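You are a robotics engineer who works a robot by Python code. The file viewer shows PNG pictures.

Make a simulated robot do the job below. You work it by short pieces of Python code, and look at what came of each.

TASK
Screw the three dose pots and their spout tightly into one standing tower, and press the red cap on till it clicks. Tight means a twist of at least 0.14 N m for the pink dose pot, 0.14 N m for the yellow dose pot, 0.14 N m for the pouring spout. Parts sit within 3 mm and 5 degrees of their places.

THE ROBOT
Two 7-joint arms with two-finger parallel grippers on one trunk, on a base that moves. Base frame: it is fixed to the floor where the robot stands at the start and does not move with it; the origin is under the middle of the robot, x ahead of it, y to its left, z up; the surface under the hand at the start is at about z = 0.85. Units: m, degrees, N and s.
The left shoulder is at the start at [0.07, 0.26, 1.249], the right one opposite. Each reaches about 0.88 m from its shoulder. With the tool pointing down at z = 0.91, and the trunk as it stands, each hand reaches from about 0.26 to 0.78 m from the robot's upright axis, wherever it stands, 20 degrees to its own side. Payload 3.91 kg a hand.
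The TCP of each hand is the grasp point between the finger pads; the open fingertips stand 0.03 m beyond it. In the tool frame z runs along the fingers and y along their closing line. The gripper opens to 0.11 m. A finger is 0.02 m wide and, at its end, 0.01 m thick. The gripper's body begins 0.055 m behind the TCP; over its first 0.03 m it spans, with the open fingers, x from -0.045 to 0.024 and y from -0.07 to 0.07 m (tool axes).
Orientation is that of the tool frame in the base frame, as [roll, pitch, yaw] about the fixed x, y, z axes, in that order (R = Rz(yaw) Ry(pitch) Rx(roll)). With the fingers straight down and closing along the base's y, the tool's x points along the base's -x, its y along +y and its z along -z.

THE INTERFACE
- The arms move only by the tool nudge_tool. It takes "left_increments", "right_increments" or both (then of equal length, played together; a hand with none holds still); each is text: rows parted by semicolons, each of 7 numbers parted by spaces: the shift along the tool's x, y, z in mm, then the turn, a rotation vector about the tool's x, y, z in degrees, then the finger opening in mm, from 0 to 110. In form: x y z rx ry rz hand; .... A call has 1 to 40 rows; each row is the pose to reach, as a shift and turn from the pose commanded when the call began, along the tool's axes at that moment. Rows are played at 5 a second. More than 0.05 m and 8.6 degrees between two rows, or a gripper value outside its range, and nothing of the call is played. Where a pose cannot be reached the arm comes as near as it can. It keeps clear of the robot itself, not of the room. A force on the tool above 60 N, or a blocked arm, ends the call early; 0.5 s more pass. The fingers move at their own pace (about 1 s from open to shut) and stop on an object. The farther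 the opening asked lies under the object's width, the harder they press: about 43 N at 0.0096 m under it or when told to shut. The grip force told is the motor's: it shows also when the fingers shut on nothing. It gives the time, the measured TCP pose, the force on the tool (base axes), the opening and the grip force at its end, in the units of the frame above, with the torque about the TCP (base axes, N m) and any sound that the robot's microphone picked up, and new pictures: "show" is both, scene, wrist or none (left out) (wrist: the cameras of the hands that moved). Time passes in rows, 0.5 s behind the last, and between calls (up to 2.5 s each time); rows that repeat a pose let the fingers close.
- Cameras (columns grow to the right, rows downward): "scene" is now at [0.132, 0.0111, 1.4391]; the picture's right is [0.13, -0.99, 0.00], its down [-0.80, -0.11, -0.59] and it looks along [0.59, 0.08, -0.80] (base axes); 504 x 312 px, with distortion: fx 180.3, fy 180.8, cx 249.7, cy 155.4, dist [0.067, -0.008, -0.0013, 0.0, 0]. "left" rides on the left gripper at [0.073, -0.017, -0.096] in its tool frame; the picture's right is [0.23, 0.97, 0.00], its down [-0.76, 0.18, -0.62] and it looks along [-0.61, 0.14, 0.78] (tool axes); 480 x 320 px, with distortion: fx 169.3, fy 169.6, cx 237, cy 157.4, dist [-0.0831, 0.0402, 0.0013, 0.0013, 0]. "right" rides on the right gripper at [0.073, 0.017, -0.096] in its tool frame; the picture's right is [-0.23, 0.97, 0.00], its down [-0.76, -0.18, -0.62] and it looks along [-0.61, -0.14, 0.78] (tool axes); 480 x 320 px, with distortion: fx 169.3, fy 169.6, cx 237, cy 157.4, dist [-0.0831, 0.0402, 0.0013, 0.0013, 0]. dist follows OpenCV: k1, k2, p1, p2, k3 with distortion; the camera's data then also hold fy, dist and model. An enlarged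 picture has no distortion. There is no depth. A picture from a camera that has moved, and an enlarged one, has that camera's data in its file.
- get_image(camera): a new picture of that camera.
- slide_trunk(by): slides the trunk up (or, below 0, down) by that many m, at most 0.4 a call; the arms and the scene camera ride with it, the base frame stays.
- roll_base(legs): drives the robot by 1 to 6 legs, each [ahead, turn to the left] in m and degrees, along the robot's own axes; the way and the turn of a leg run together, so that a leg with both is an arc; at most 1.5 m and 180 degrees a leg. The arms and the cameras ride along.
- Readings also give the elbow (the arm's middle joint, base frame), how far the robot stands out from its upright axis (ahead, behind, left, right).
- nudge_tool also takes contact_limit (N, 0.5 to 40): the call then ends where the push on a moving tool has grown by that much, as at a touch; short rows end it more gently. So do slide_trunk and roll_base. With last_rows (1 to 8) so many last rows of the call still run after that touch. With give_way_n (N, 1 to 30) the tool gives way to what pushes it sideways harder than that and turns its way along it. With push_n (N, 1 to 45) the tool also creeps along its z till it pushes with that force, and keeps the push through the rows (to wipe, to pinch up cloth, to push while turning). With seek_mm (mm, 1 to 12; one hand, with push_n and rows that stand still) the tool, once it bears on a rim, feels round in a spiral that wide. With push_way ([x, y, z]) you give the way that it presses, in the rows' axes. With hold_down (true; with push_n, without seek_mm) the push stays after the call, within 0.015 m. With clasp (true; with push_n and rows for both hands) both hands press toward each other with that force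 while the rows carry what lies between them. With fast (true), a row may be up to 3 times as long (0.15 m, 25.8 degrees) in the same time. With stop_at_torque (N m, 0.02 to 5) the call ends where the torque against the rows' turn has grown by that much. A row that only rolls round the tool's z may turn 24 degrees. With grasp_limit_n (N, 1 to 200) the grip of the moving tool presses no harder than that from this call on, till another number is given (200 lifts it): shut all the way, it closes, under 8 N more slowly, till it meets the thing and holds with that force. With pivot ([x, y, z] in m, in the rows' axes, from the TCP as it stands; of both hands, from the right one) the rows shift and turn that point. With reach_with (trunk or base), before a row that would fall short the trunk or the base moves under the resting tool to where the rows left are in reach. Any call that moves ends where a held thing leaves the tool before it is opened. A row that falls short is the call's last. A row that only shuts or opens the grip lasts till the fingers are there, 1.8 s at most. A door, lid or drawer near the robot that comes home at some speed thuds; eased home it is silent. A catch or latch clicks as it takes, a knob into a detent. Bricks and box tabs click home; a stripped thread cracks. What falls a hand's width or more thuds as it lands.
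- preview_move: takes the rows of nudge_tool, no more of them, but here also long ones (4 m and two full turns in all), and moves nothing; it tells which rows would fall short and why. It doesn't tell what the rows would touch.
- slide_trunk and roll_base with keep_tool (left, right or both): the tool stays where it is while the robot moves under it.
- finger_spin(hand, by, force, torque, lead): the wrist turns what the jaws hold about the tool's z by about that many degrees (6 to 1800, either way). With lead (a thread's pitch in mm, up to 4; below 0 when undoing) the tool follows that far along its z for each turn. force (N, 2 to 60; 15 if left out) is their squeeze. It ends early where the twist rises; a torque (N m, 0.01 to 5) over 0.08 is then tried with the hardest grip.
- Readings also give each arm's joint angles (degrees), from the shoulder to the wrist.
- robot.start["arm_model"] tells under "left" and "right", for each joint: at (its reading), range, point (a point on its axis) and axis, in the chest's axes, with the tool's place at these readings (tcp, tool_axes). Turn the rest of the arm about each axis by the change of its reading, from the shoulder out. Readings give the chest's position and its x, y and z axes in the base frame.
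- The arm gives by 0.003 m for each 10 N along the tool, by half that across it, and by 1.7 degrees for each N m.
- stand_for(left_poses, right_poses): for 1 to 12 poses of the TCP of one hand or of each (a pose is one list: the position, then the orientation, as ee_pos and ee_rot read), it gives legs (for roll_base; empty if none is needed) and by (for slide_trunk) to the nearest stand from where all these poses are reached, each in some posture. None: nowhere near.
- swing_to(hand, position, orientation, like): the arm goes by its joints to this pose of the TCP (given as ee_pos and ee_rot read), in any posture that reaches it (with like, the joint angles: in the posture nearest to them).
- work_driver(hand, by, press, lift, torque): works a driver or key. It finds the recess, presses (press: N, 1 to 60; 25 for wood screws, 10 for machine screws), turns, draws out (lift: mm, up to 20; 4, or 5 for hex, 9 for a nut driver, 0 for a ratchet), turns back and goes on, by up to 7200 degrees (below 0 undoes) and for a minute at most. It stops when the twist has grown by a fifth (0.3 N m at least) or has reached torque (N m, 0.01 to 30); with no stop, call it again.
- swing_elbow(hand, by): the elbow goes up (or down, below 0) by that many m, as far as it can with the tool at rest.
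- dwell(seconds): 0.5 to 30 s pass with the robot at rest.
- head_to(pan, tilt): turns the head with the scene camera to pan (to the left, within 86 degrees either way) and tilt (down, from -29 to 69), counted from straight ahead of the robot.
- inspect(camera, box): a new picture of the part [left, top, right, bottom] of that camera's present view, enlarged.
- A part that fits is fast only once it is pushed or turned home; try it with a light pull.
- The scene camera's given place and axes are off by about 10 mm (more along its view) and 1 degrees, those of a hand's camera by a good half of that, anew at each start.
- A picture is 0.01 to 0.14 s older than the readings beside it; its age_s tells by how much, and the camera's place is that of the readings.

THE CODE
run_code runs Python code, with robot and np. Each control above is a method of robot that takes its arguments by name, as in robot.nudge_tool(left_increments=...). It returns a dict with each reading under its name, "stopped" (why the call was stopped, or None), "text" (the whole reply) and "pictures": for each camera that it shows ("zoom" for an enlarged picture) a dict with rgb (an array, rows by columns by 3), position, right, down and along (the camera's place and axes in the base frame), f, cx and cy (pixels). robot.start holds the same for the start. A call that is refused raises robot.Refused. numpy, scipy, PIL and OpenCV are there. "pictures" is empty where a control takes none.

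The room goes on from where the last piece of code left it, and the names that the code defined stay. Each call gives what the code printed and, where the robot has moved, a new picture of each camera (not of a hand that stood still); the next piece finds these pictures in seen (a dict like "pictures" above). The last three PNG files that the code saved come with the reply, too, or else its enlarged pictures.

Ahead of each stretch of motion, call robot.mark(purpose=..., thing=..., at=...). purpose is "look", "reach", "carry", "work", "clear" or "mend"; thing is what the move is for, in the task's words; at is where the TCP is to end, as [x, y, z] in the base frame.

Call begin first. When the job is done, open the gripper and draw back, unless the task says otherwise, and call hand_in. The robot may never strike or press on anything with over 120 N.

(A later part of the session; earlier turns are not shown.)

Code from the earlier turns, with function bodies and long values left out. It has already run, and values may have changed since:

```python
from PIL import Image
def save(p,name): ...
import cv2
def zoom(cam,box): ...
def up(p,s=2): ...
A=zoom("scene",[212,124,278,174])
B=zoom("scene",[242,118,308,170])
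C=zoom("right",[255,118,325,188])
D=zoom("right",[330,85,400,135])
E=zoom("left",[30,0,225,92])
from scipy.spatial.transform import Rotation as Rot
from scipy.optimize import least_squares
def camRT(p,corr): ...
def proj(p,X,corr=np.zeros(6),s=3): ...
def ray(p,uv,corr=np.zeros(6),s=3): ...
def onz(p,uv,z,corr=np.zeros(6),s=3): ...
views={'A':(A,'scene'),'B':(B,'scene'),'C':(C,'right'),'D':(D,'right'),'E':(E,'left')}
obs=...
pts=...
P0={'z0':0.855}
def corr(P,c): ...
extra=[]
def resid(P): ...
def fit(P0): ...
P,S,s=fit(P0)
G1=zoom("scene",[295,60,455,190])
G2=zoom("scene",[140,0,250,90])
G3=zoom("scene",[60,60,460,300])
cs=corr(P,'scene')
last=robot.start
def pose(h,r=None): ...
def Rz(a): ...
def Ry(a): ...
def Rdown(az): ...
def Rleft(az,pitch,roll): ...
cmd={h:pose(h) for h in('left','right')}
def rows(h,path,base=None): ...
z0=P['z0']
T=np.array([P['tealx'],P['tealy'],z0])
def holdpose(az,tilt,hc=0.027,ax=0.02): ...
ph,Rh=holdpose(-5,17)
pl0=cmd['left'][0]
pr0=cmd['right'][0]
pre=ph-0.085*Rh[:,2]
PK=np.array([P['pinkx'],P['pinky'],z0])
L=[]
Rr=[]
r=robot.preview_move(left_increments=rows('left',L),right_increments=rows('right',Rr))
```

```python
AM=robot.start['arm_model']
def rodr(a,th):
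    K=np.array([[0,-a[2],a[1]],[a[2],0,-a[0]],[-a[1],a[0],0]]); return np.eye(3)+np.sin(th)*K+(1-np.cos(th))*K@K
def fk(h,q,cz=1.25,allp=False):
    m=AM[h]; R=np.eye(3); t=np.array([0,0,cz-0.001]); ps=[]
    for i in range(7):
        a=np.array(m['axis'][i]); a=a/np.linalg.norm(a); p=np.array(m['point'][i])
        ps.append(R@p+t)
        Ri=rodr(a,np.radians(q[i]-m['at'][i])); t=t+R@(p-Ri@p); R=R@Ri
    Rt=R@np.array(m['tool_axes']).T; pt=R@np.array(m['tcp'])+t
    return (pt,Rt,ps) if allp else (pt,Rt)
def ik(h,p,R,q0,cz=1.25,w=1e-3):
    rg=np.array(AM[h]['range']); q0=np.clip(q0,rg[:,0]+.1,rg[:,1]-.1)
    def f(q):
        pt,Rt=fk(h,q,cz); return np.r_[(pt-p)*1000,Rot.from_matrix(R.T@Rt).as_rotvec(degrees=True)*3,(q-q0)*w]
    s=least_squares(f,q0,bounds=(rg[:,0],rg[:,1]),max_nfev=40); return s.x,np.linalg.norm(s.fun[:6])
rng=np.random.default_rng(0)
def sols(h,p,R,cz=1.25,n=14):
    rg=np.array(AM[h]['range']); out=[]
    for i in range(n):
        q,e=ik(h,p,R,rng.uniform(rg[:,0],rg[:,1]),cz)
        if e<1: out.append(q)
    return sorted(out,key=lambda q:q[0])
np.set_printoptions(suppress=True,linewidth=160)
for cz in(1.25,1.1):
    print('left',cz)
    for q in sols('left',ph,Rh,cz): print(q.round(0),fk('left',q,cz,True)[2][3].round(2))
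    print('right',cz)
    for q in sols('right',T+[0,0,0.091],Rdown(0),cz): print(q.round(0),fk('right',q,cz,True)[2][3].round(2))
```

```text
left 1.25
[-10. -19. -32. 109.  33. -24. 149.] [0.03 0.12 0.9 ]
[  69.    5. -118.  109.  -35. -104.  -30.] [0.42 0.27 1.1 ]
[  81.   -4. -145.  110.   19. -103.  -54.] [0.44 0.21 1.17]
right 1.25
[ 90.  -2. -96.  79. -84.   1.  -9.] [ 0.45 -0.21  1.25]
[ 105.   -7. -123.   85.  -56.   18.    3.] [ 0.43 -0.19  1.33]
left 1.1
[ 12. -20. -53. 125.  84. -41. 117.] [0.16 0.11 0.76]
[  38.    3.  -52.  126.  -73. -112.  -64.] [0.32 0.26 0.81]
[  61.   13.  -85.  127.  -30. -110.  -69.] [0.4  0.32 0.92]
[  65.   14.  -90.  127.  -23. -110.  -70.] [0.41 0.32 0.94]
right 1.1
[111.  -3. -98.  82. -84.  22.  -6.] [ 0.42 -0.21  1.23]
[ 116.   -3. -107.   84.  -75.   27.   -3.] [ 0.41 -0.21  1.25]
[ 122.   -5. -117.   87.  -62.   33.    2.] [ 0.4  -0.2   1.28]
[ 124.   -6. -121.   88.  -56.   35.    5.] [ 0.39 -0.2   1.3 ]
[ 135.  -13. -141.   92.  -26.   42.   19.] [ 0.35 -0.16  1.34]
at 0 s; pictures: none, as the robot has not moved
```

```python
def rows(h,path,base=None):
    p0,R0=base or cmd[h]; out=[]; prev=np.zeros(3)
    for p,R,g in path:
        d=R0.T@(np.array(p)-p0)*1000; rv=Rot.from_matrix(R0.T@R).as_rotvec(degrees=True)
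        n=np.linalg.norm(rv)
        if n>1e-6:
            rv=min([rv+k*360*rv/n for k in(-2,-1,0,1)],key=lambda v:np.linalg.norm(v-prev))
        prev=rv
        out.append(' '.join('%.2f'%v for v in [*d,*rv,g]))
    return '; '.join(out)
ph,Rh=holdpose(-8,17)
ql0=np.array(last['left_joint angles']); qr0=np.array(last['right_joint angles'])
pre=ph+[-0.02,0.003,0.075]
qp,e=ik('left',pre,Rh,np.array([75,10,-110,109,-35,-104,-30.])); print(qp.round(0),e)
qh,e=ik('left',ph,Rh,qp); print(qh.round(0),e)
L=[];Rr=[]
for t in np.linspace(0,1,11)[1:]:
    p,R=fk('left',ql0+(qp-ql0)*t); print(p.round(3),R[:,2].round(2),R[:,0].round(2))
    L.append((p,R,105)); Rr.append((pr0+(PK+[0,0,0.15]-pr0)*t,Rdown(180-30*t),105))
L.append((ph,Rh,100)); Rr.append((PK+[0,0,0.05],Rdown(150),100))
for p,a in [(PK+[0,0,0.13],150),(T+[0,0,0.13],150),(T+[0,0,0.10],150)]+[(T+[0,0,0.091],a) for a in range(120,-190,-30)]:
    L.append((ph,Rh,80)); Rr.append((p,Rdown(a),78))
r=robot.preview_move(left_increments=rows('left',L),right_increments=rows('right',Rr)); print(r['text'],len(L))
```

```text
[  68.   12. -106.  123.  -32. -108.  -47.] 2.1027850918884373e-05
[  67.    6. -113.  109.  -53. -104.  -18.] 0.0006573491887854779
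[0.614 0.21  1.108] [ 0.14  0.07 -0.99] [-0.89  0.45 -0.09]
[0.63  0.188 1.062] [ 0.28  0.09 -0.96] [-0.6  0.8 -0.1]
[0.637 0.157 1.023] [ 0.42  0.05 -0.91] [-0.22  0.98 -0.04]
[0.634 0.121 0.992] [ 0.55 -0.02 -0.84] [0.15 0.99 0.08]
[0.622 0.084 0.971] [ 0.65 -0.1  -0.75] [0.43 0.87 0.25]
[0.602 0.051 0.958] [ 0.74 -0.18 -0.65] [0.57 0.69 0.45]
[0.575 0.026 0.954] [ 0.81 -0.23 -0.54] [0.58 0.51 0.64]
[0.544 0.01  0.957] [ 0.86 -0.25 -0.44] [0.5  0.33 0.8 ]
[0.51  0.007 0.963] [ 0.91 -0.21 -0.35] [0.39 0.15 0.91]
[0.476 0.016 0.971] [ 0.95 -0.13 -0.29] [ 0.29 -0.04  0.96]
every row is in reach 25
at 0 s; pictures: scene
```

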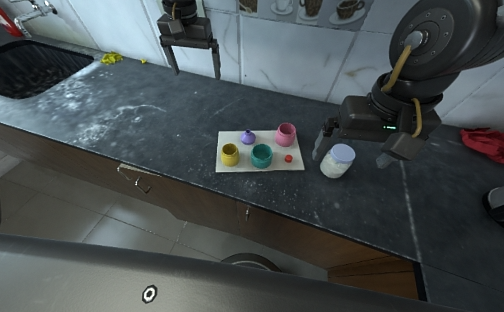

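```python
def ease(n,a=0.18):
    t=(np.arange(n)+0.5)/n; v=np.minimum(1,np.minimum(t,1-t)/a); return np.cumsum(v)/v.sum()
def bez(ps,t):
    ps=[np.array(p,float) for p in ps]
    while len(ps)>1: ps=[a+(b-a)*t for a,b in zip(ps,ps[1:])]
    return ps[0]
def steps(h,path):
    p,R=cmd[h]; m=[0,0]
    for q,Q,g in path:
        m=[max(m[0],np.linalg.norm(q-p)),max(m[1],np.degrees(Rot.from_matrix(R.T@Q).magnitude()))]; p,R=q,Q
    return np.round(m,4)
def ortho(R):
    U,_,Vt=np.linalg.svd(R); return U@Vt
pre=ph+[-0.022,0.003,0.072]
L=[];Rr=[]
for t in ease(30,0.12):
    _,R=fk('left',ql0+(qp-ql0)*t)
    L.append((bez([pl0,[0.55,0.07,1.08],pre],t),ortho(R),110-6*t))
    Rr.append((bez([pr0,[0.56,-0.11,1.13],PK+[0,0,0.125]],t),Rdown(180-30*t),110-10*t))
print(steps('left',L),steps('right',Rr))
r=robot.preview_move(left_increments=rows('left',L),right_increments=rows('right',Rr)); print(r['text'],len(L))
print(rows('left',L)[-200:])
```

```text
[ 0.013  10.3876] [0.0153 1.1345]
left hand would fall short: row 23, 24, 25, 26, 27, 28, 29, 30 (row 23: the arm would meet the robot's body; short by 0.009 m and 4.0 degrees; another posture of the arm reaches the last pose; with reach_with the robot looks for a place from which the rows are in reach) 30
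67 -202.21 180.23 -106.29 -15.82 148.79 104.28; 115.60 -205.24 186.05 -109.04 -11.42 149.29 104.13; 117.99 -206.99 189.56 -110.50 -8.59 149.59 104.03; 118.78 -207.56 190.73 -110.96 -7.61 149.70 104.00
at 0 s; pictures: scene
```

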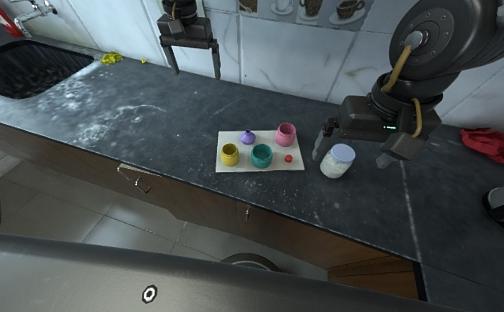

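```python
Rl0=cmd['left'][1]
rvf=Rot.from_matrix(Rl0.T@Rh).as_rotvec(degrees=True); 
if rvf[2]<0: rvf=rvf-360*rvf/np.linalg.norm(rvf)
print(rvf)
oris={'slerp':lambda t:Rl0@Rot.from_rotvec(rvf*t,degrees=True).as_matrix(),
 'euler':lambda t:Rleft(-8*t,73*t,180*t),
 'euler2':lambda t:Rleft(-8*t-50*(1-t),73*t,180*t-50*(1-t)),
 'joint':lambda t:ortho(fk('left',ql0+(qp-ql0)*t)[1])}
for nm,o in oris.items():
  for mid in([0.55,0.07,1.08],[0.58,0.12,1.0]):
    L=[];Rr=[]
    for t in ease(32,0.12):
        L.append((bez([pl0,mid,pre],t),o(t),110-6*t))
        Rr.append((bez([pr0,[0.56,-0.11,1.13],PK+[0,0,0.125]],t),Rdown(180-30*t),110-10*t))
    r=robot.preview_move(left_increments=rows('left',L+[(ph,Rh,100)]),right_increments=rows('right',Rr+Rr[-1:])); print(nm,mid,steps('left',L),r['text'])
```

```text
[-110.9592075    -7.6107515   149.69850352]
slerp [0.55, 0.07, 1.08] [0.0122 6.621 ] left hand would fall short: row 15, 16, 17, 18, 19, 20, 21, 22, 23, 24, 25, 26, 27, 28, 29, 30, 31, 32, 33 (row 15: the arm would meet the other arm; short by 0.008 m and 5.0 degrees; another posture of the arm reaches the last pose; with reach_with the robot looks for a place from which the rows are in reach)
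slerp [0.58, 0.12, 1.0] [0.0129 6.621 ] left hand would fall short: row 19, 20, 21, 22, 23, 24, 25, 26, 27, 28, 29, 30, 31, 32, 33 (row 19: joint 2, 5 at its end (1 is at the shoulder); short by 0.011 m and 6.0 degrees; another posture of the arm reaches the last pose; with reach_with the robot looks for a place from which the rows are in reach)
euler [0.55, 0.07, 1.08] [0.0122 7.1579] left hand would fall short: row 25, 26, 27, 28, 29, 30, 31, 32, 33 (row 25: the arm would meet the robot's body; short by 0.009 m and 6.0 degrees; another posture of the arm reaches the last pose; with reach_with the robot looks for a place from which the rows are in reach)
euler [0.58, 0.12, 1.0] [0.0129 7.1579] left hand would fall short: row 25, 26, 27, 28, 29, 30, 31, 32, 33 (row 25: joint 2, 5 at its end (1 is at the shoulder); short by 0.003 m and 1.0 degrees; another posture of the arm reaches the last pose; with reach_with the robot looks for a place from which the rows are in reach)
euler2 [0.55, 0.07, 1.08] [0.0122 8.1127] left hand would fall short: row 26, 27, 28, 29, 30, 31, 32, 33 (row 26: joint 2, 5 at its end (1 is at the shoulder); short by 0.009 m and 8.0 degrees; another posture of the arm reaches the last pose; with reach_with the robot looks for a place from which the rows are in reach)
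euler2 [0.58, 0.12, 1.0] [0.0129 8.1127] left hand would fall short: row 26, 27, 28, 29, 30, 31, 32, 33 (row 26: joint 2, 3, 5 at its end (1 is at the shoulder); short by 0.006 m and 4.0 degrees; another posture of the arm reaches the last pose; with reach_with the robot looks for a place from which the rows are in reach)
joint [0.55, 0.07, 1.08] [0.0122 9.7881] left hand would fall short: row 24, 25, 26, 27, 28, 29, 30, 31, 32, 33 (row 24: joint 2, 5 at its end (1 is at the shoulder); short by 0.004 m and 2.0 degrees; another posture of the arm reaches the last pose; with reach_with the robot looks for a place from which the rows are in reach)
joint [0.58, 0.12, 1.0] [0.0129 9.7881] left hand would fall short: row 25, 26, 27, 28, 29, 30, 31, 32, 33 (row 25: joint 3, 5 at its end (1 is at the shoulder); short by 0.012 m and 5.0 degrees; another posture of the arm reaches the last pose; with reach_with the robot looks for a place from which the rows are in reach)
at 0 s; pictures: scene
```

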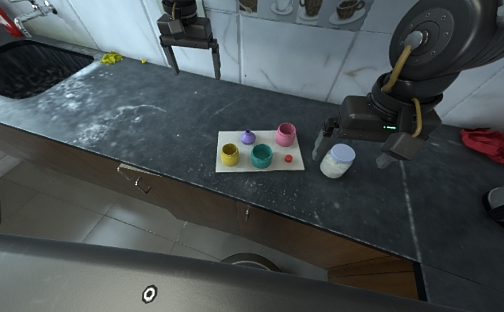

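```python
rgL=np.array(AM['left']['range'])
qp,e=ik('left',pre,Rh,qp)
def jpath(x,ts):
    return [bez([ql0,x[:7],x[7:14],qp],t) for t in ts]
ts=np.linspace(0,1,15)
def cost(x):
    Q=jpath(x,ts); F=[fk('left',q) for q in Q]; r=[]
    for (a,Ra),(b,Rb),qa,qb,t in zip(F,F[1:],Q,Q[1:],ts[1:]):
        r+=list((b-a)/0.02)+list(Rot.from_matrix(Ra.T@Rb).as_rotvec(degrees=True)/8)+list((qb-qa)/15)
        r.append(max(0,pre[2]+0.06*min(1,(1-t)*2.5)-b[2])/0.004)
        r.append(max(0,abs(qb[4])-(84-min(1,t*3)*25))/5)
    return r
x0=np.r_[ql0+(qp-ql0)/3,ql0+(qp-ql0)*2/3]
xs=least_squares(cost,x0,max_nfev=30).x
for q in jpath(xs,ts):
    p,R=fk('left',q); print(q.round(0),p.round(3),R[:,2].round(2))
L=[];Rr=[]
off=pl0-fk('left',ql0)[0]
for t in ease(32,0.12):
    p,R=fk('left',jpath(xs,[t])[0])
    L.append((p+off*(1-t),ortho(R),110-6*t))
    Rr.append((bez([pr0,[0.56,-0.14,1.13],PK+[0,0,0.125]],t),Rdown(180-30*t),110-10*t))
r=robot.preview_move(left_increments=rows('left',L+[(ph,Rh,100)]),right_increments=rows('right',Rr+Rr[-1:])); print(steps('left',L),r['text'])
```

```text
[ 120.   20. -114.   78.  -84.   30.  144.] [0.592 0.223 1.159] [ 0. -0. -1.]
[ 121.   21. -115.   88.  -77.   22.  138.] [0.593 0.211 1.146] [ 0.13  0.04 -0.99]
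[ 121.   22. -115.   96.  -72.   12.  131.] [0.593 0.199 1.13 ] [ 0.26  0.05 -0.97]
[ 120.   23. -116.  104.  -67.    2.  122.] [0.591 0.186 1.113] [ 0.37  0.02 -0.93]
[ 118.   24. -116.  110.  -63.   -8.  112.] [0.587 0.171 1.095] [ 0.47 -0.03 -0.88]
[ 116.   24. -117.  115.  -60.  -19.  101.] [0.582 0.157 1.078] [ 0.55 -0.08 -0.83]
[ 113.   25. -117.  119.  -57.  -29.   88.] [0.575 0.142 1.062] [ 0.63 -0.15 -0.77]
[ 109.   25. -117.  123.  -54.  -40.   75.] [0.568 0.127 1.047] [ 0.69 -0.2  -0.7 ]
[ 104.   24. -117.  125.  -51.  -51.   60.] [0.559 0.113 1.034] [ 0.74 -0.25 -0.62]
[ 100.   24. -117.  126.  -49.  -62.   45.] [0.55  0.098 1.022] [ 0.79 -0.28 -0.54]
[  94.   22. -116.  127.  -46.  -72.   28.] [0.539 0.083 1.011] [ 0.83 -0.29 -0.47]
[  88.   21. -114.  127.  -43.  -82.   11.] [0.526 0.068 1.001] [ 0.87 -0.29 -0.4 ]
[  82.   18. -112.  126.  -40.  -91.   -8.] [0.512 0.052 0.99 ] [ 0.91 -0.26 -0.34]
[  75.   15. -110.  125.  -36. -100.  -26.] [0.495 0.035 0.979] [ 0.93 -0.21 -0.3 ]
[  68.   11. -107.  123.  -32. -109.  -46.] [0.474 0.016 0.968] [ 0.95 -0.13 -0.29]
[0.0137 8.5803] every row is in reach
at 0 s; pictures: scene
```

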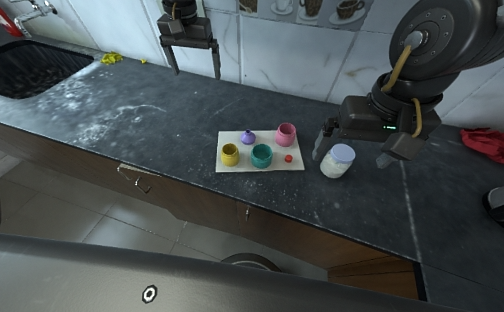

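```python
YL=np.array([P['yelx'],P['yely'],z0]); SP=np.array([P['spx'],P['spy'],z0]); CP=np.array([P['capx'],P['capy'],z0])
U=lambda z:np.array([0,0,z])
def prev(seq):
    l=L[3::4]+[(ph,Rh,80)]*(len(seq)+1); rr=Rr[3::4]+Rr[-1:]+[(p,Rdown(a),g) for p,a,g in seq]
    try: print(robot.preview_move(left_increments=rows('left',l),right_increments=rows('right',rr))['text'])
    except robot.Refused as e: print('ref',e)
prev([(PK+U(.05),150,100),(PK+U(.13),150,76),(T+U(.13),160,76)]+[(T+U(.091),a,78) for a in range(160,-170,-20)])
prev([(T+U(.2),100,90),(YL+U(.2),82,90),(YL+U(.05),82,90),(YL+U(.2),82,70),(T+U(.2),160,70)]+[(T+U(.145),a,70) for a in range(160,-170,-40)])
prev([(SP+U(.22),35,80),(SP+U(.033),35,80),(SP+U(.22),35,60),(T+U(.22),160,60)]+[(T+U(.18),a,60) for a in range(160,-170,-40)])
prev([(CP+U(.25),-82,50),(CP+U(.032),-82,50),(CP+U(.25),-82,28),(T+U(.25),-82,28),(T+U(.21),-82,28)])
```

```text
every row is in reach
every row is in reach
right hand would fall short: row 10, 11, 12, 13 (row 10: the arm would meet the robot's body; short by 0.021 m and 13.0 degrees; another posture of the arm reaches the last pose; with reach_with the robot looks for a place from which the rows are in reach)
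right hand would fall short: row 10, 11, 12, 13, 14 (row 10: joint 3, 7 at its end (1 is at the shoulder); short by 0.132 m and 107.0 degrees; another posture of the arm reaches the last pose; with reach_with the robot looks for a place from which the rows are in reach)
at 0 s; pictures: scene
```

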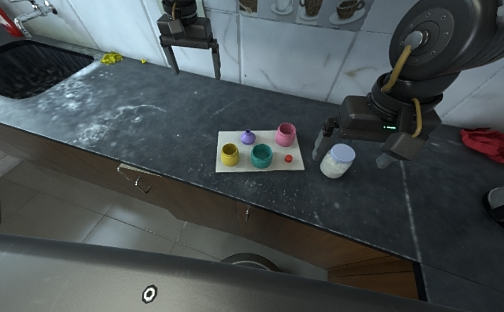

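```python
for h in(0.033,0.07,0.12,0.17):
    print(h,end=' '); prev([(SP+U(h),35,80)])
prev([(T+U(.22),35,60),(SP+U(.1),35,80),(SP+U(.033),35,80)])
prev([(T+U(.22),35,60),(T+U(.22),160,60)]+[(T+U(.18),a,60) for a in range(160,-170,-40)])
prev([(T+U(.25),30,60),(CP+U(.25),-82,50),(CP+U(.032),-82,50),(CP+U(.25),-82,28),(T+U(.25),-82,28),(T+U(.21),-82,28)])
def pz(p,R): return [*map(float,p),*map(float,Rot.from_matrix(R).as_euler('xyz',degrees=True))]
print(robot.stand_for(left_poses=[pz(ph,Rh),pz(pre,Rh)],right_poses=[pz(SP+U(.2),Rdown(35)),pz(SP+U(.033),Rdown(35)),pz(YL+U(.05),Rdown(82)),pz(YL+U(.18),Rdown(82)),pz(PK+U(.05),Rdown(150)),pz(T+U(.25),Rdown(0)),pz(CP+U(.03),Rdown(-82))])['text'])
for h in(0.033,0.2):
    for q in sols('right',SP+U(h),Rdown(35)): print(h,q.round(0),fk('right',q,1.25,True)[2][3].round(2))
```

```text
0.033 right hand would fall short: row 10 (row 10: joint 2 at its end (1 is at the shoulder); short by 0.023 m and 15.0 degrees; another posture of the arm reaches the last pose; with reach_with the robot looks for a place from which the rows are in reach)
0.07 right hand would fall short: row 10 (row 10: joint 2 at its end (1 is at the shoulder); short by 0.016 m and 11.0 degrees; another posture of the arm reaches the last pose; with reach_with the robot looks for a place from which the rows are in reach)
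0.12 right hand would fall short: row 10 (row 10: joint 2 at its end (1 is at the shoulder); short by 0.009 m and 7.0 degrees; the last pose is in reach with the trunk moved by 0.05 m; with reach_with the robot looks for a place from which the rows are in reach)
0.17 right hand would fall short: row 10 (row 10: the arm would meet the robot's body; short by 0.008 m and 6.0 degrees; the last pose is in reach with the trunk moved by 0.1 m; with reach_with the robot looks for a place from which the rows are in reach)
right hand would fall short: row 11, 12 (row 11: joint 2 at its end (1 is at the shoulder); short by 0.011 m and 0.0 degrees; another posture of the arm reaches the last pose; with reach_with the robot looks for a place from which the rows are in reach)
every row is in reach
every row is in reach
legs: [[0.0, -90.0], [-0.075, 0.0], [0.0, 105.0]]
by: 0.0
at 0 s; pictures: scene
```

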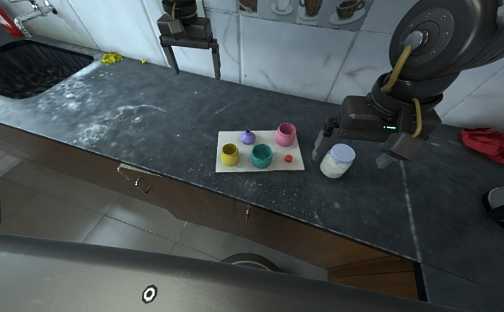

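```python
def plan_start(psi,d,az=-8,tilt=17,dz=0,n=32):
    # targets as seen after the base has driven an arc (d ahead, psi to the left)
    b=np.array([d*np.cos(np.radians(psi/2)),d*np.sin(np.radians(psi/2)),dz])
    tf=lambda p:Rz(-psi)@(np.array(p)-b)
    ph_,Rh_=holdpose(az,tilt); pre_=tf(ph_+[-0.022,0.003,0.072]); ph_=tf(ph_); Rh_=Rz(-psi)@Rh_
    qp_,e=ik('left',pre_,Rh_,qp); qh_,e2=ik('left',ph_,Rh_,qp_)
    dq=qp_-qp; L=[];Rr=[]
    for t in ease(n,0.12):
        p,R=fk('left',bez([ql0,xs[:7]+dq/3,xs[7:]+dq*2/3,qp_],t))
        L.append((p+off*(1-t),ortho(R),110-6*t))
        e_=tf(PK+U(.125)); Rr.append((bez([pr0,e_+[-0.065,-0.05,0.14],e_],t),Rdown(180-(30+psi)*t),110-10*t))
    return tf,ph_,Rh_,L,Rr,(qp_.round(0),round(e,1),qh_.round(0),round(e2,1))
def test(psi,d,az=-8,dz=0):
    tf,ph_,Rh_,L,Rr,info=plan_start(psi,d,az,dz=dz); print('==',psi,d,az,dz,info)
    def pv(seq):
        l=L[3::4]+[(ph_,Rh_,80)]*(len(seq)+1); rr=Rr[3::4]+Rr[-1:]+[(tf(p),Rdown(a-psi),g) for p,a,g in seq]
        print('  ',robot.preview_move(left_increments=rows('left',l),right_increments=rows('right',rr))['text'][:190])
    pv([(PK+U(.05),150,100),(PK+U(.13),150,76),(T+U(.13),160,76)]+[(T+U(.091),a,78) for a in range(160,-170,-20)])
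    pv([(T+U(.2),100,90),(YL+U(.2),82,90),(YL+U(.05),82,90),(YL+U(.2),82,70),(T+U(.2),160,70)]+[(T+U(.145),a,70) for a in range(160,-170,-40)])
    pv([(T+U(.22),100,90),(SP+U(.2),35,80),(SP+U(.033),35,80),(SP+U(.2),35,60),(T+U(.22),160,60)]+[(T+U(.18),a,60) for a in range(160,-170,-40)])
for a in[(6,0),(10,0),(14,0),(6,0.02),(0,0.04)]: test(*a)
```

```text
== 6 0 -8 0 (array([  69.,    6., -106.,  119.,  -37., -104.,  -43.]), np.float64(0.0), array([  70.,   -2., -117.,  104.,  -56.,  -98.,  -12.]), np.float64(0.0))
   every row is in reach
   every row is in reach
   every row is in reach
== 10 0 -8 0 (array([  68.,    2., -103.,  115.,  -47., -101.,  -37.]), np.float64(0.0), array([  76.,   -8., -126.,  102.,  -41.,  -93.,  -18.]), np.float64(0.0))
   every row is in reach
   every row is in reach
   every row is in reach
== 14 0 -8 0 (array([  69.,   -3., -103.,  112.,  -55.,  -98.,  -30.]), np.float64(0.0), array([  78.,  -14., -128.,   99.,  -45.,  -89.,  -12.]), np.float64(0.0))
   every row is in reach
   every row is in reach
   every row is in reach
== 6 0.02 -8 0 (array([  65.,    6., -103.,  121.,  -41., -108.,  -44.]), np.float64(0.0), array([  65.,   -0., -111.,  106.,  -62., -103.,  -13.]), np.float64(0.0))
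   left hand would fall short: row 7, 8, 9, 10, 11, 12, 13, 14, 15, 16, 17, 18, 19, 20, 21, 22, 23, 24, 25, 26, 27, 28, 29 (row 7: joint 3, 5 at its end (1 is at the shoulder); short by 0.061 m
   left hand would fall short: row 7, 8, 9, 10, 11, 12, 13, 14, 15, 16, 17, 18, 19, 20, 21, 22, 23 (row 7: joint 3, 5 at its end (1 is at the shoulder); short by 0.061 m and 30.0 degrees; anoth
   left hand would fall short: row 7, 8, 9, 10, 11, 12, 13, 14, 15, 16, 17, 18, 19, 20, 21, 22, 23 (row 7: joint 3, 5 at its end (1 is at the shoulder); short by 0.061 m and 30.0 degrees; anoth
== 0 0.04 -8 0 (array([  81.,    2., -130.,  128.,   -0., -115.,  -51.]), np.float64(2.2), array([  75.,    0., -133.,  115.,  -13., -108.,  -37.]), np.float64(0.0))
   left hand would fall short: row 6, 7, 8, 9, 10, 11, 12, 13, 14, 15, 16, 17, 18, 19, 20, 21, 22, 23, 24, 25, 26, 27, 28, 29 (row 6: joint 3, 5 at its end (1 is at the shoulder); short by 0.01
   left hand would fall short: row 6, 7, 8, 9, 10, 11, 12, 13, 14, 15, 16, 17, 18, 19, 20, 21, 22, 23 (row 6: joint 3, 5 at its end (1 is at the shoulder); short by 0.019 m and 13.0 degrees; an
   left hand would fall short: row 6, 7, 8, 9, 10, 11, 12, 13, 14, 15, 16, 17, 18, 19, 20, 21, 22, 23 (row 6: joint 3, 5 at its end (1 is at the shoulder); short by 0.019 m and 13.0 degrees; an
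at 0 s; pictures: scene
```

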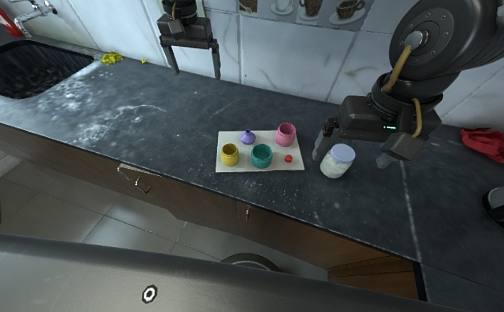

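```python
robot.mark(purpose="reach",thing="teal dose pot and pink dose pot",at=[float(v) for v in PK+U(.05)])
last=robot.roll_base(legs=[[0,8]]); print(last['text'])
cmd={h:pose(h) for h in('left','right')}
def projfull(p,X,c=np.zeros(6)):
    R,t=camRT(p,c); q=(np.atleast_2d(X)-t)@R
    K=np.array([[p['f'],0,p['cx']],[0,p['fy'],p['cy']],[0,0,1]])
    return cv2.projectPoints(q,np.zeros(3),np.zeros(3),K,np.array(p['dist'],float))[0][:,0]
def circ(c,r,n=60):
    a=np.linspace(0,2*np.pi,n,endpoint=False); return np.array(c)+np.c_[r*np.cos(a),r*np.sin(a),0*a]
def zoom_on(cam,X,m=4):
    p=robot.get_image(camera=cam)['pictures'][cam]; uv=projfull(p,X,corr(P,cam)); H,W=p['rgb'].shape[:2]
    return zoom(cam,[max(0,uv[:,0].min()-m),max(0,uv[:,1].min()-m),min(W,uv[:,0].max()+m),min(H,uv[:,1].max()+m)])
def feats(n): return [f for f in('rim','sh','sh2','bot') if n+f+'r' in P]
def partpts(n,k=60): return np.vstack([circ([P[n+'x'],P[n+'y'],P['z0']+P.get(n+f+'h',0)],P[n+f+'r'],k) for f in feats(n)])
def show(p,cam,X,name):
    im=up(p,3).copy()
    if X is not None:
        for u,v in proj(p,X,corr(P,cam)):
            if abs(u)<5000 and abs(v)<5000: cv2.circle(im,(int(round(u)),int(round(v))),2,(255,255,255),-1)
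    Image.fromarray(im).save(name)
allp=np.vstack([partpts(n) for n in('teal','pink','yel','sp','cap')])
Z=zoom_on('scene',allp); show(Z,'scene',allp,'a.png')
```

```text
t: 1.7
left_ee_pos: [0.556, 0.3023, 1.1594]
left_ee_rot: [180.0, -0.1, -172.0]
left_wrist_force: [0.4, 0.0, 0.6]
left_ft_torque: [0.02, -0.02, 0.01]
left_gripper_width: 0.1098
left_grasp_force: 0.0
left_joint angles: [120.3, 19.9, -114.3, 77.9, -83.7, 30.4, 143.6]
left_elbow: [0.3373, 0.412, 1.4243]
right_ee_pos: [0.3724, -0.1072, 1.16]
right_ee_rot: [179.8, 0.2, -171.8]
right_wrist_force: [0.0, 0.5, 0.7]
right_ft_torque: [-0.03, 0.0, 0.0]
right_gripper_width: 0.1101
right_grasp_force: 0.0
right_joint angles: [128.5, 26.5, -96.1, 137.7, -70.6, 31.1, -155.2]
right_elbow: [0.4014, -0.3495, 1.4641]
trunk travel left (down, up): [-0.759, 0.181]
robot x, y, heading: [0.0006, -0.0027, 7.8]
stands out: [0.646, 0.284, 0.443, 0.471]
chest position: [0.0004, 0.0, 1.2488]
chest axes: [[0.9902, 0.1399, -0.0001], [-0.1399, 0.9902, 0.0007], [0.0002, -0.0007, 1.0]]
head pan, tilt: [7.7, 53.5]
at 2 s; pictures: scene, right, left, a.png
```

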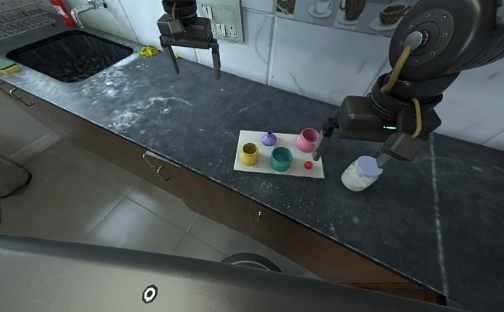

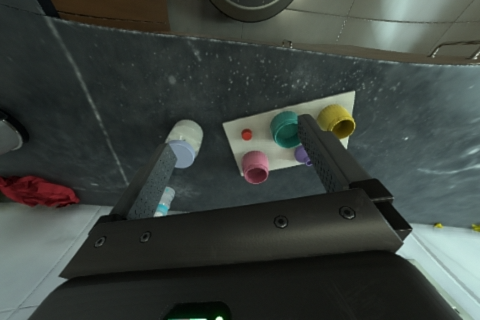

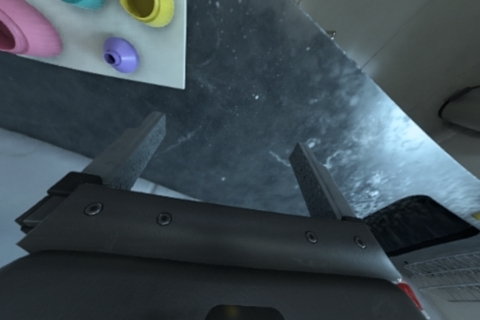

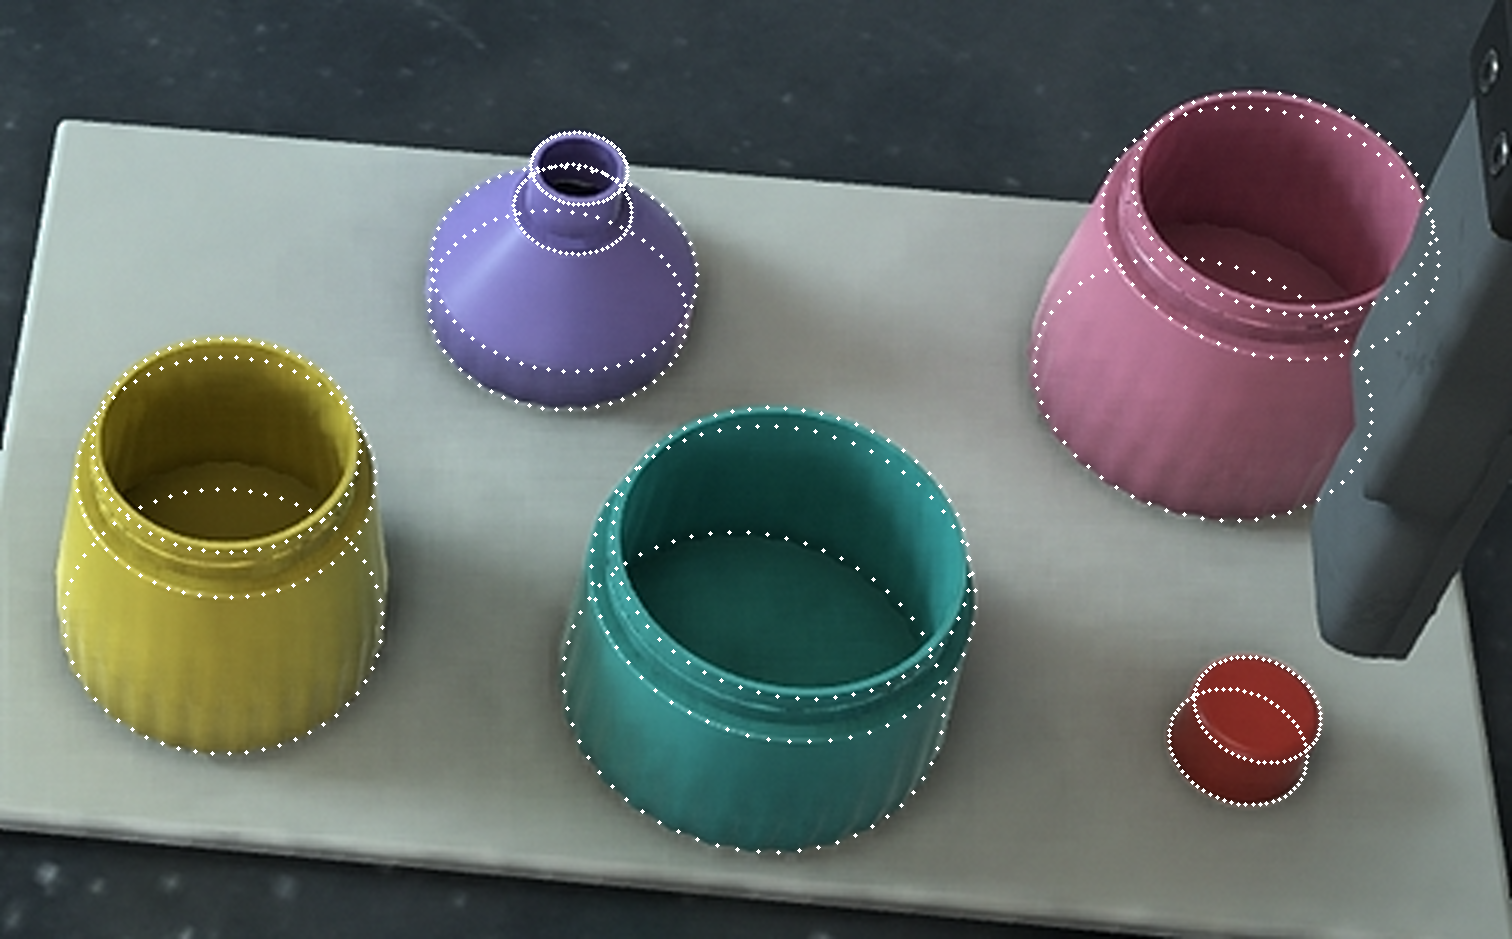

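```python
views['S1']=(Z,'scene')
views['R1']=(zoom_on('right',allp),'right')
views['L1']=(zoom('left',[60,0,195,95]),'left')
tf,ph_,Rh_,L_,Rr_,info=plan_start(8,0,n=35)
L=[(Rz(8)@p,Rz(8)@R,g) for p,R,g in L_]; Rr=[(Rz(8)@p,Rz(8)@R,g) for p,R,g in Rr_]
print(steps('left',L),steps('right',Rr),L[-1][0],Rr[-1][0])
r=robot.preview_move(left_increments=rows('left',L+[(ph,Rh,100)]),right_increments=rows('right',Rr+Rr[-1:])); print(r['text'])
def brief(r):
    for l in r['text'].split('\n'):
        if not any(l.startswith(k) for k in('trunk','robot x','stands','chest axes','head')): print(l)
def go(left=None,right=None,**kw):
    global last
    a={}
    if left: a['left_increments']=rows('left',left)
    if right: a['right_increments']=rows('right',right)
    last=robot.nudge_tool(**a,**kw)
    for h,pth in(('left',left),('right',right)):
        if pth: cmd[h]=pose(h) if (last['stopped'] or 'push_n' in kw or 'give_way_n' in kw) else (np.array(pth[-1][0]),pth[-1][1])
    return last
fl=lambda p:[round(float(v),4) for v in p]
if r['text'].startswith('every') and steps('left',L)[1]<8.6:
    robot.mark(purpose="reach",thing="teal dose pot (left hand) and pink dose pot (right hand)",at=fl(ph))
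    brief(go(L,Rr))
```

```text
[0.0166 7.6465] [0.0124 1.2334] [0.47378464 0.01560912 0.96844168] [ 0.62538684 -0.07463039  0.98859433]
every row is in reach
t: 9.1
left_ee_pos: [0.4731, 0.0166, 0.968]
left_ee_rot: [179.5, -73.2, -7.4]
left_wrist_force: [1.1, 0.3, 0.2]
left_ft_torque: [0.0, 0.0, -0.03]
left_gripper_width: 0.1042
left_grasp_force: 0.0
left_joint angles: [58.3, 4.0, -90.4, 115.7, -66.4, -105.2, -32.3]
left_elbow: [0.3558, 0.3097, 1.0502]
right_ee_pos: [0.6242, -0.0748, 0.9879]
right_ee_rot: [-179.9, -0.2, 150.0]
right_wrist_force: [-0.2, -0.4, 0.2]
right_ft_torque: [0.0, -0.02, -0.04]
right_gripper_width: 0.1009
right_grasp_force: 0.0
right_joint angles: [105.4, 12.1, -122.5, 77.2, -64.5, 21.1, -166.5]
right_elbow: [0.4752, -0.2505, 1.3335]
left joints allow a turn about the tool's z of: [140.0, 0.0]
right joints allow a turn about the tool's z of: [340.0, -20.0]
chest position: [0.0008, 0.001, 1.2487]
at 9 s; pictures: scene, right, left, 065_zoom.png, 066_zoom.png
```

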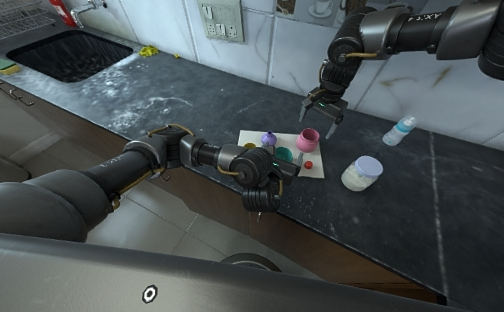

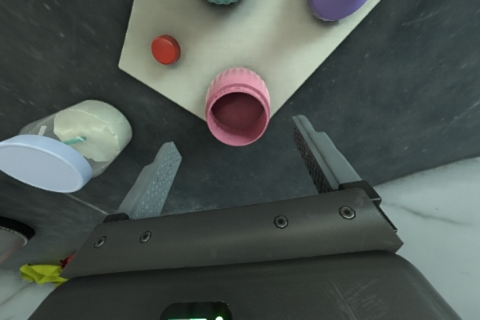

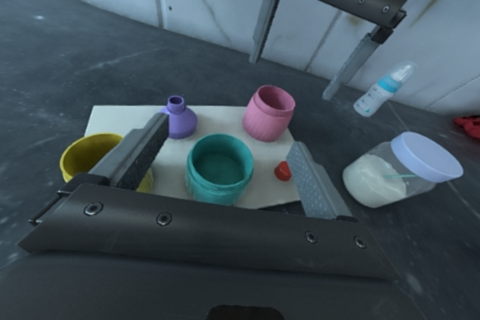

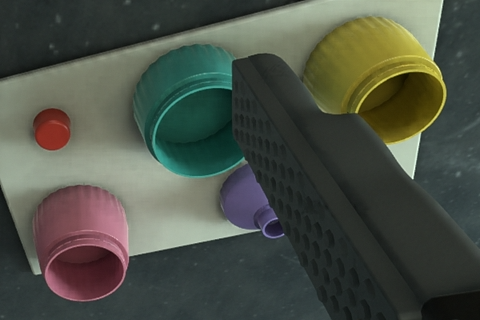

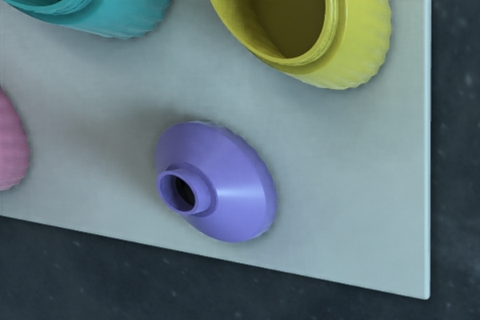

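```python
views['R2']=(zoom_on('right',np.vstack([partpts('pink'),partpts('cap'),[[P['m2x'],P['m2y'],z0]]]),8),'right')
views['L2']=(zoom_on('left',np.vstack([partpts('pink'),partpts('teal'),partpts('sp'),partpts('cap')]),6),'left')
views['L2b']=(zoom('left',[55,90,205,190]),'left')
for k,n in(('R2','a'),('L2','b'),('L2b','c')): show(*views[k],allp[::3],n+'.png')
```

```text
at 9 s; pictures: a.png, b.png, c.png
```

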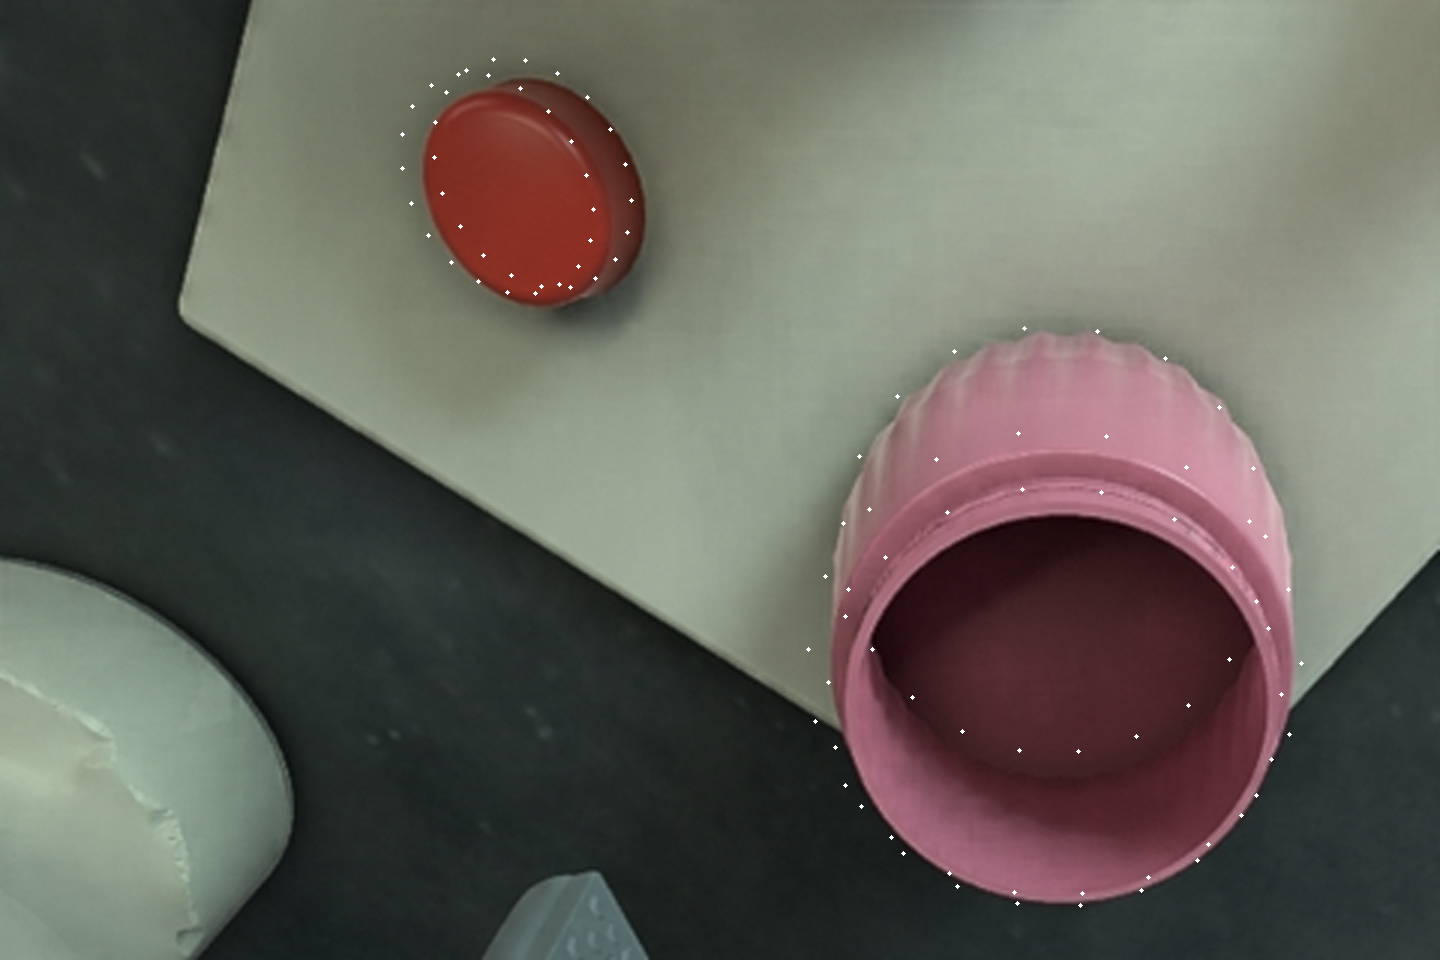

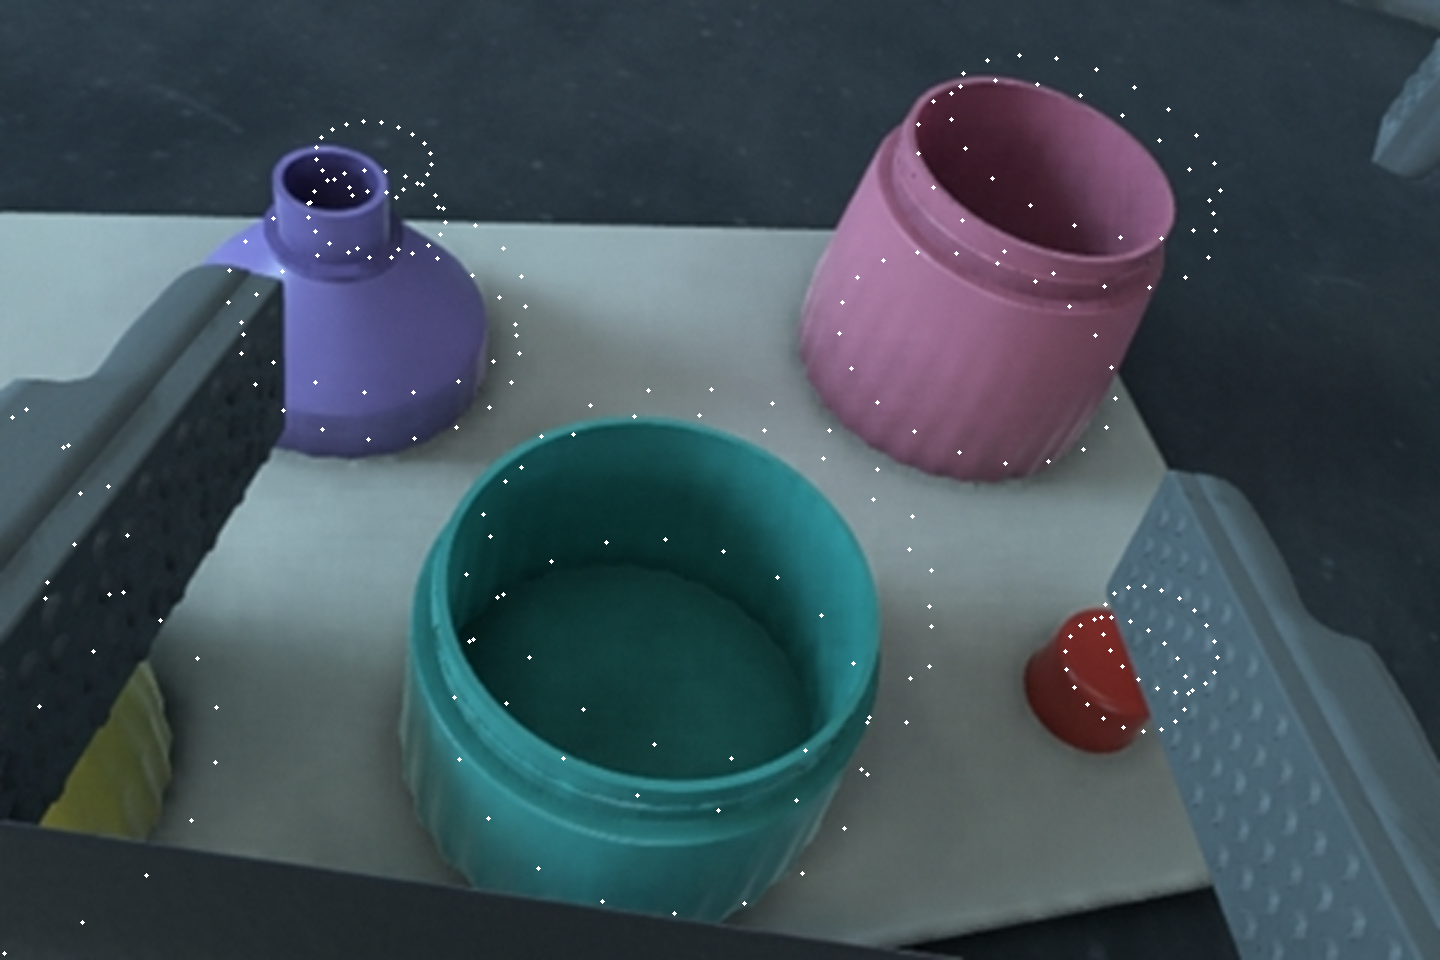

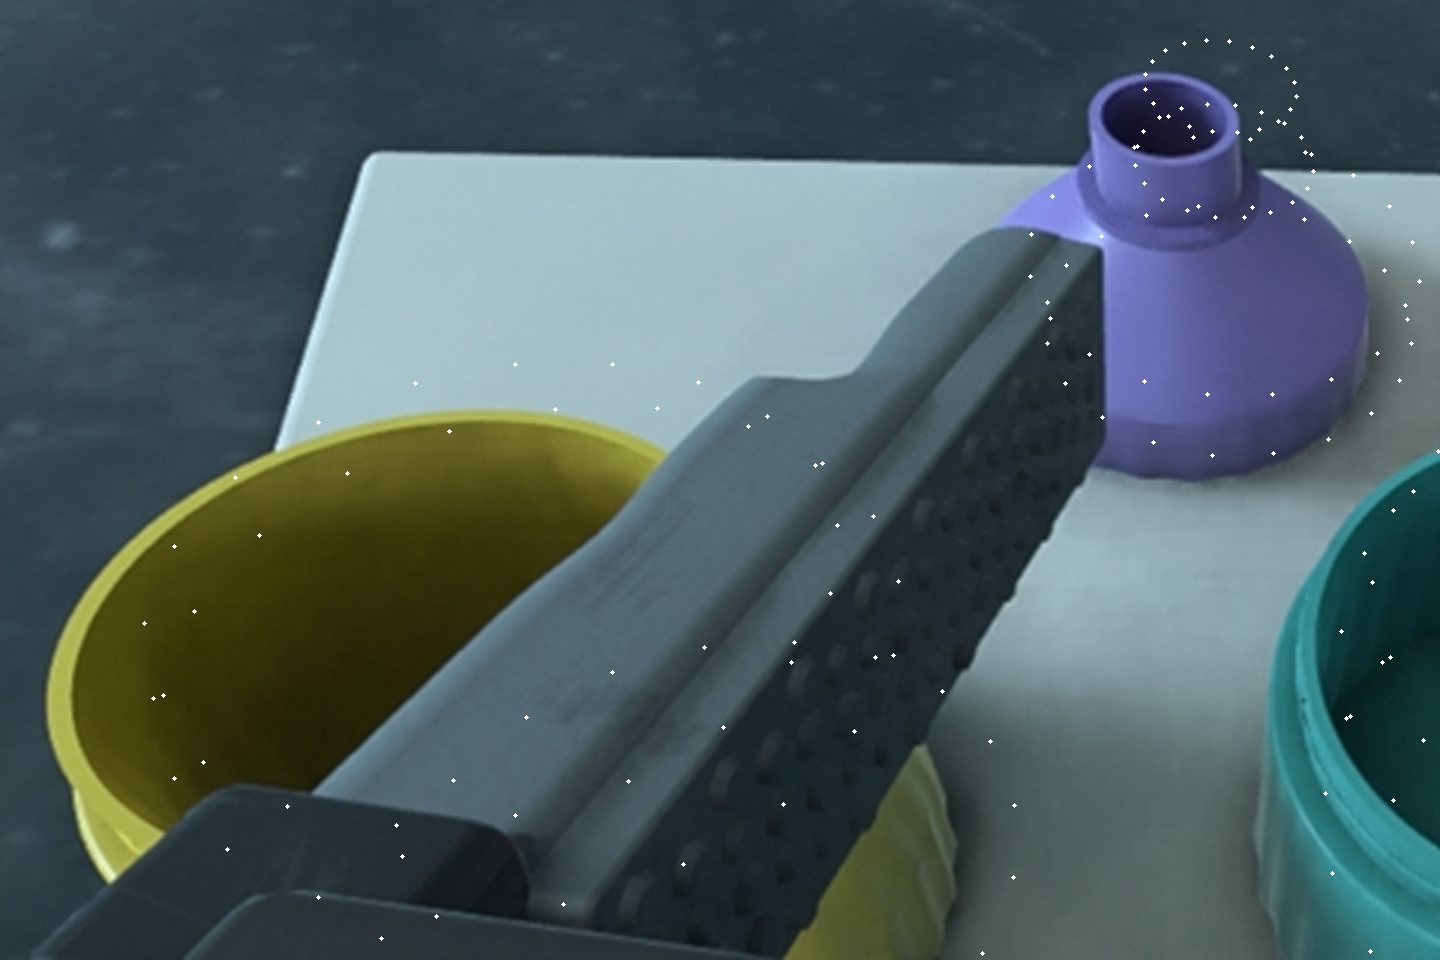

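```python
views['R2f']=(zoom('right',[150,100,320,180]),'right')
views['L2r']=(zoom('left',[235,10,400,125]),'left')
views['R2t']=(zoom('right',[190,0,385,60]),'right')
pose2={h:pose(h) for h in('left','right')}; w2={h:last[h+'_gripper_width'] for h in('left','right')}
def tips(h,ps=None,w=None):
    p,R=ps or pose(h); w=w or last[h+'_gripper_width']
    return np.array([p+R@[sx*0.01,sy*w/2,0.03] for sy in(-1,1) for sx in(1,-1)])
show(*views['R2f'],tips('right'),'a.png'); show(*views['L2r'],tips('right'),'b.png'); show(*views['R1'],allp[::3],'c.png')
```

```text
at 9 s; pictures: a.png, b.png, c.png
```

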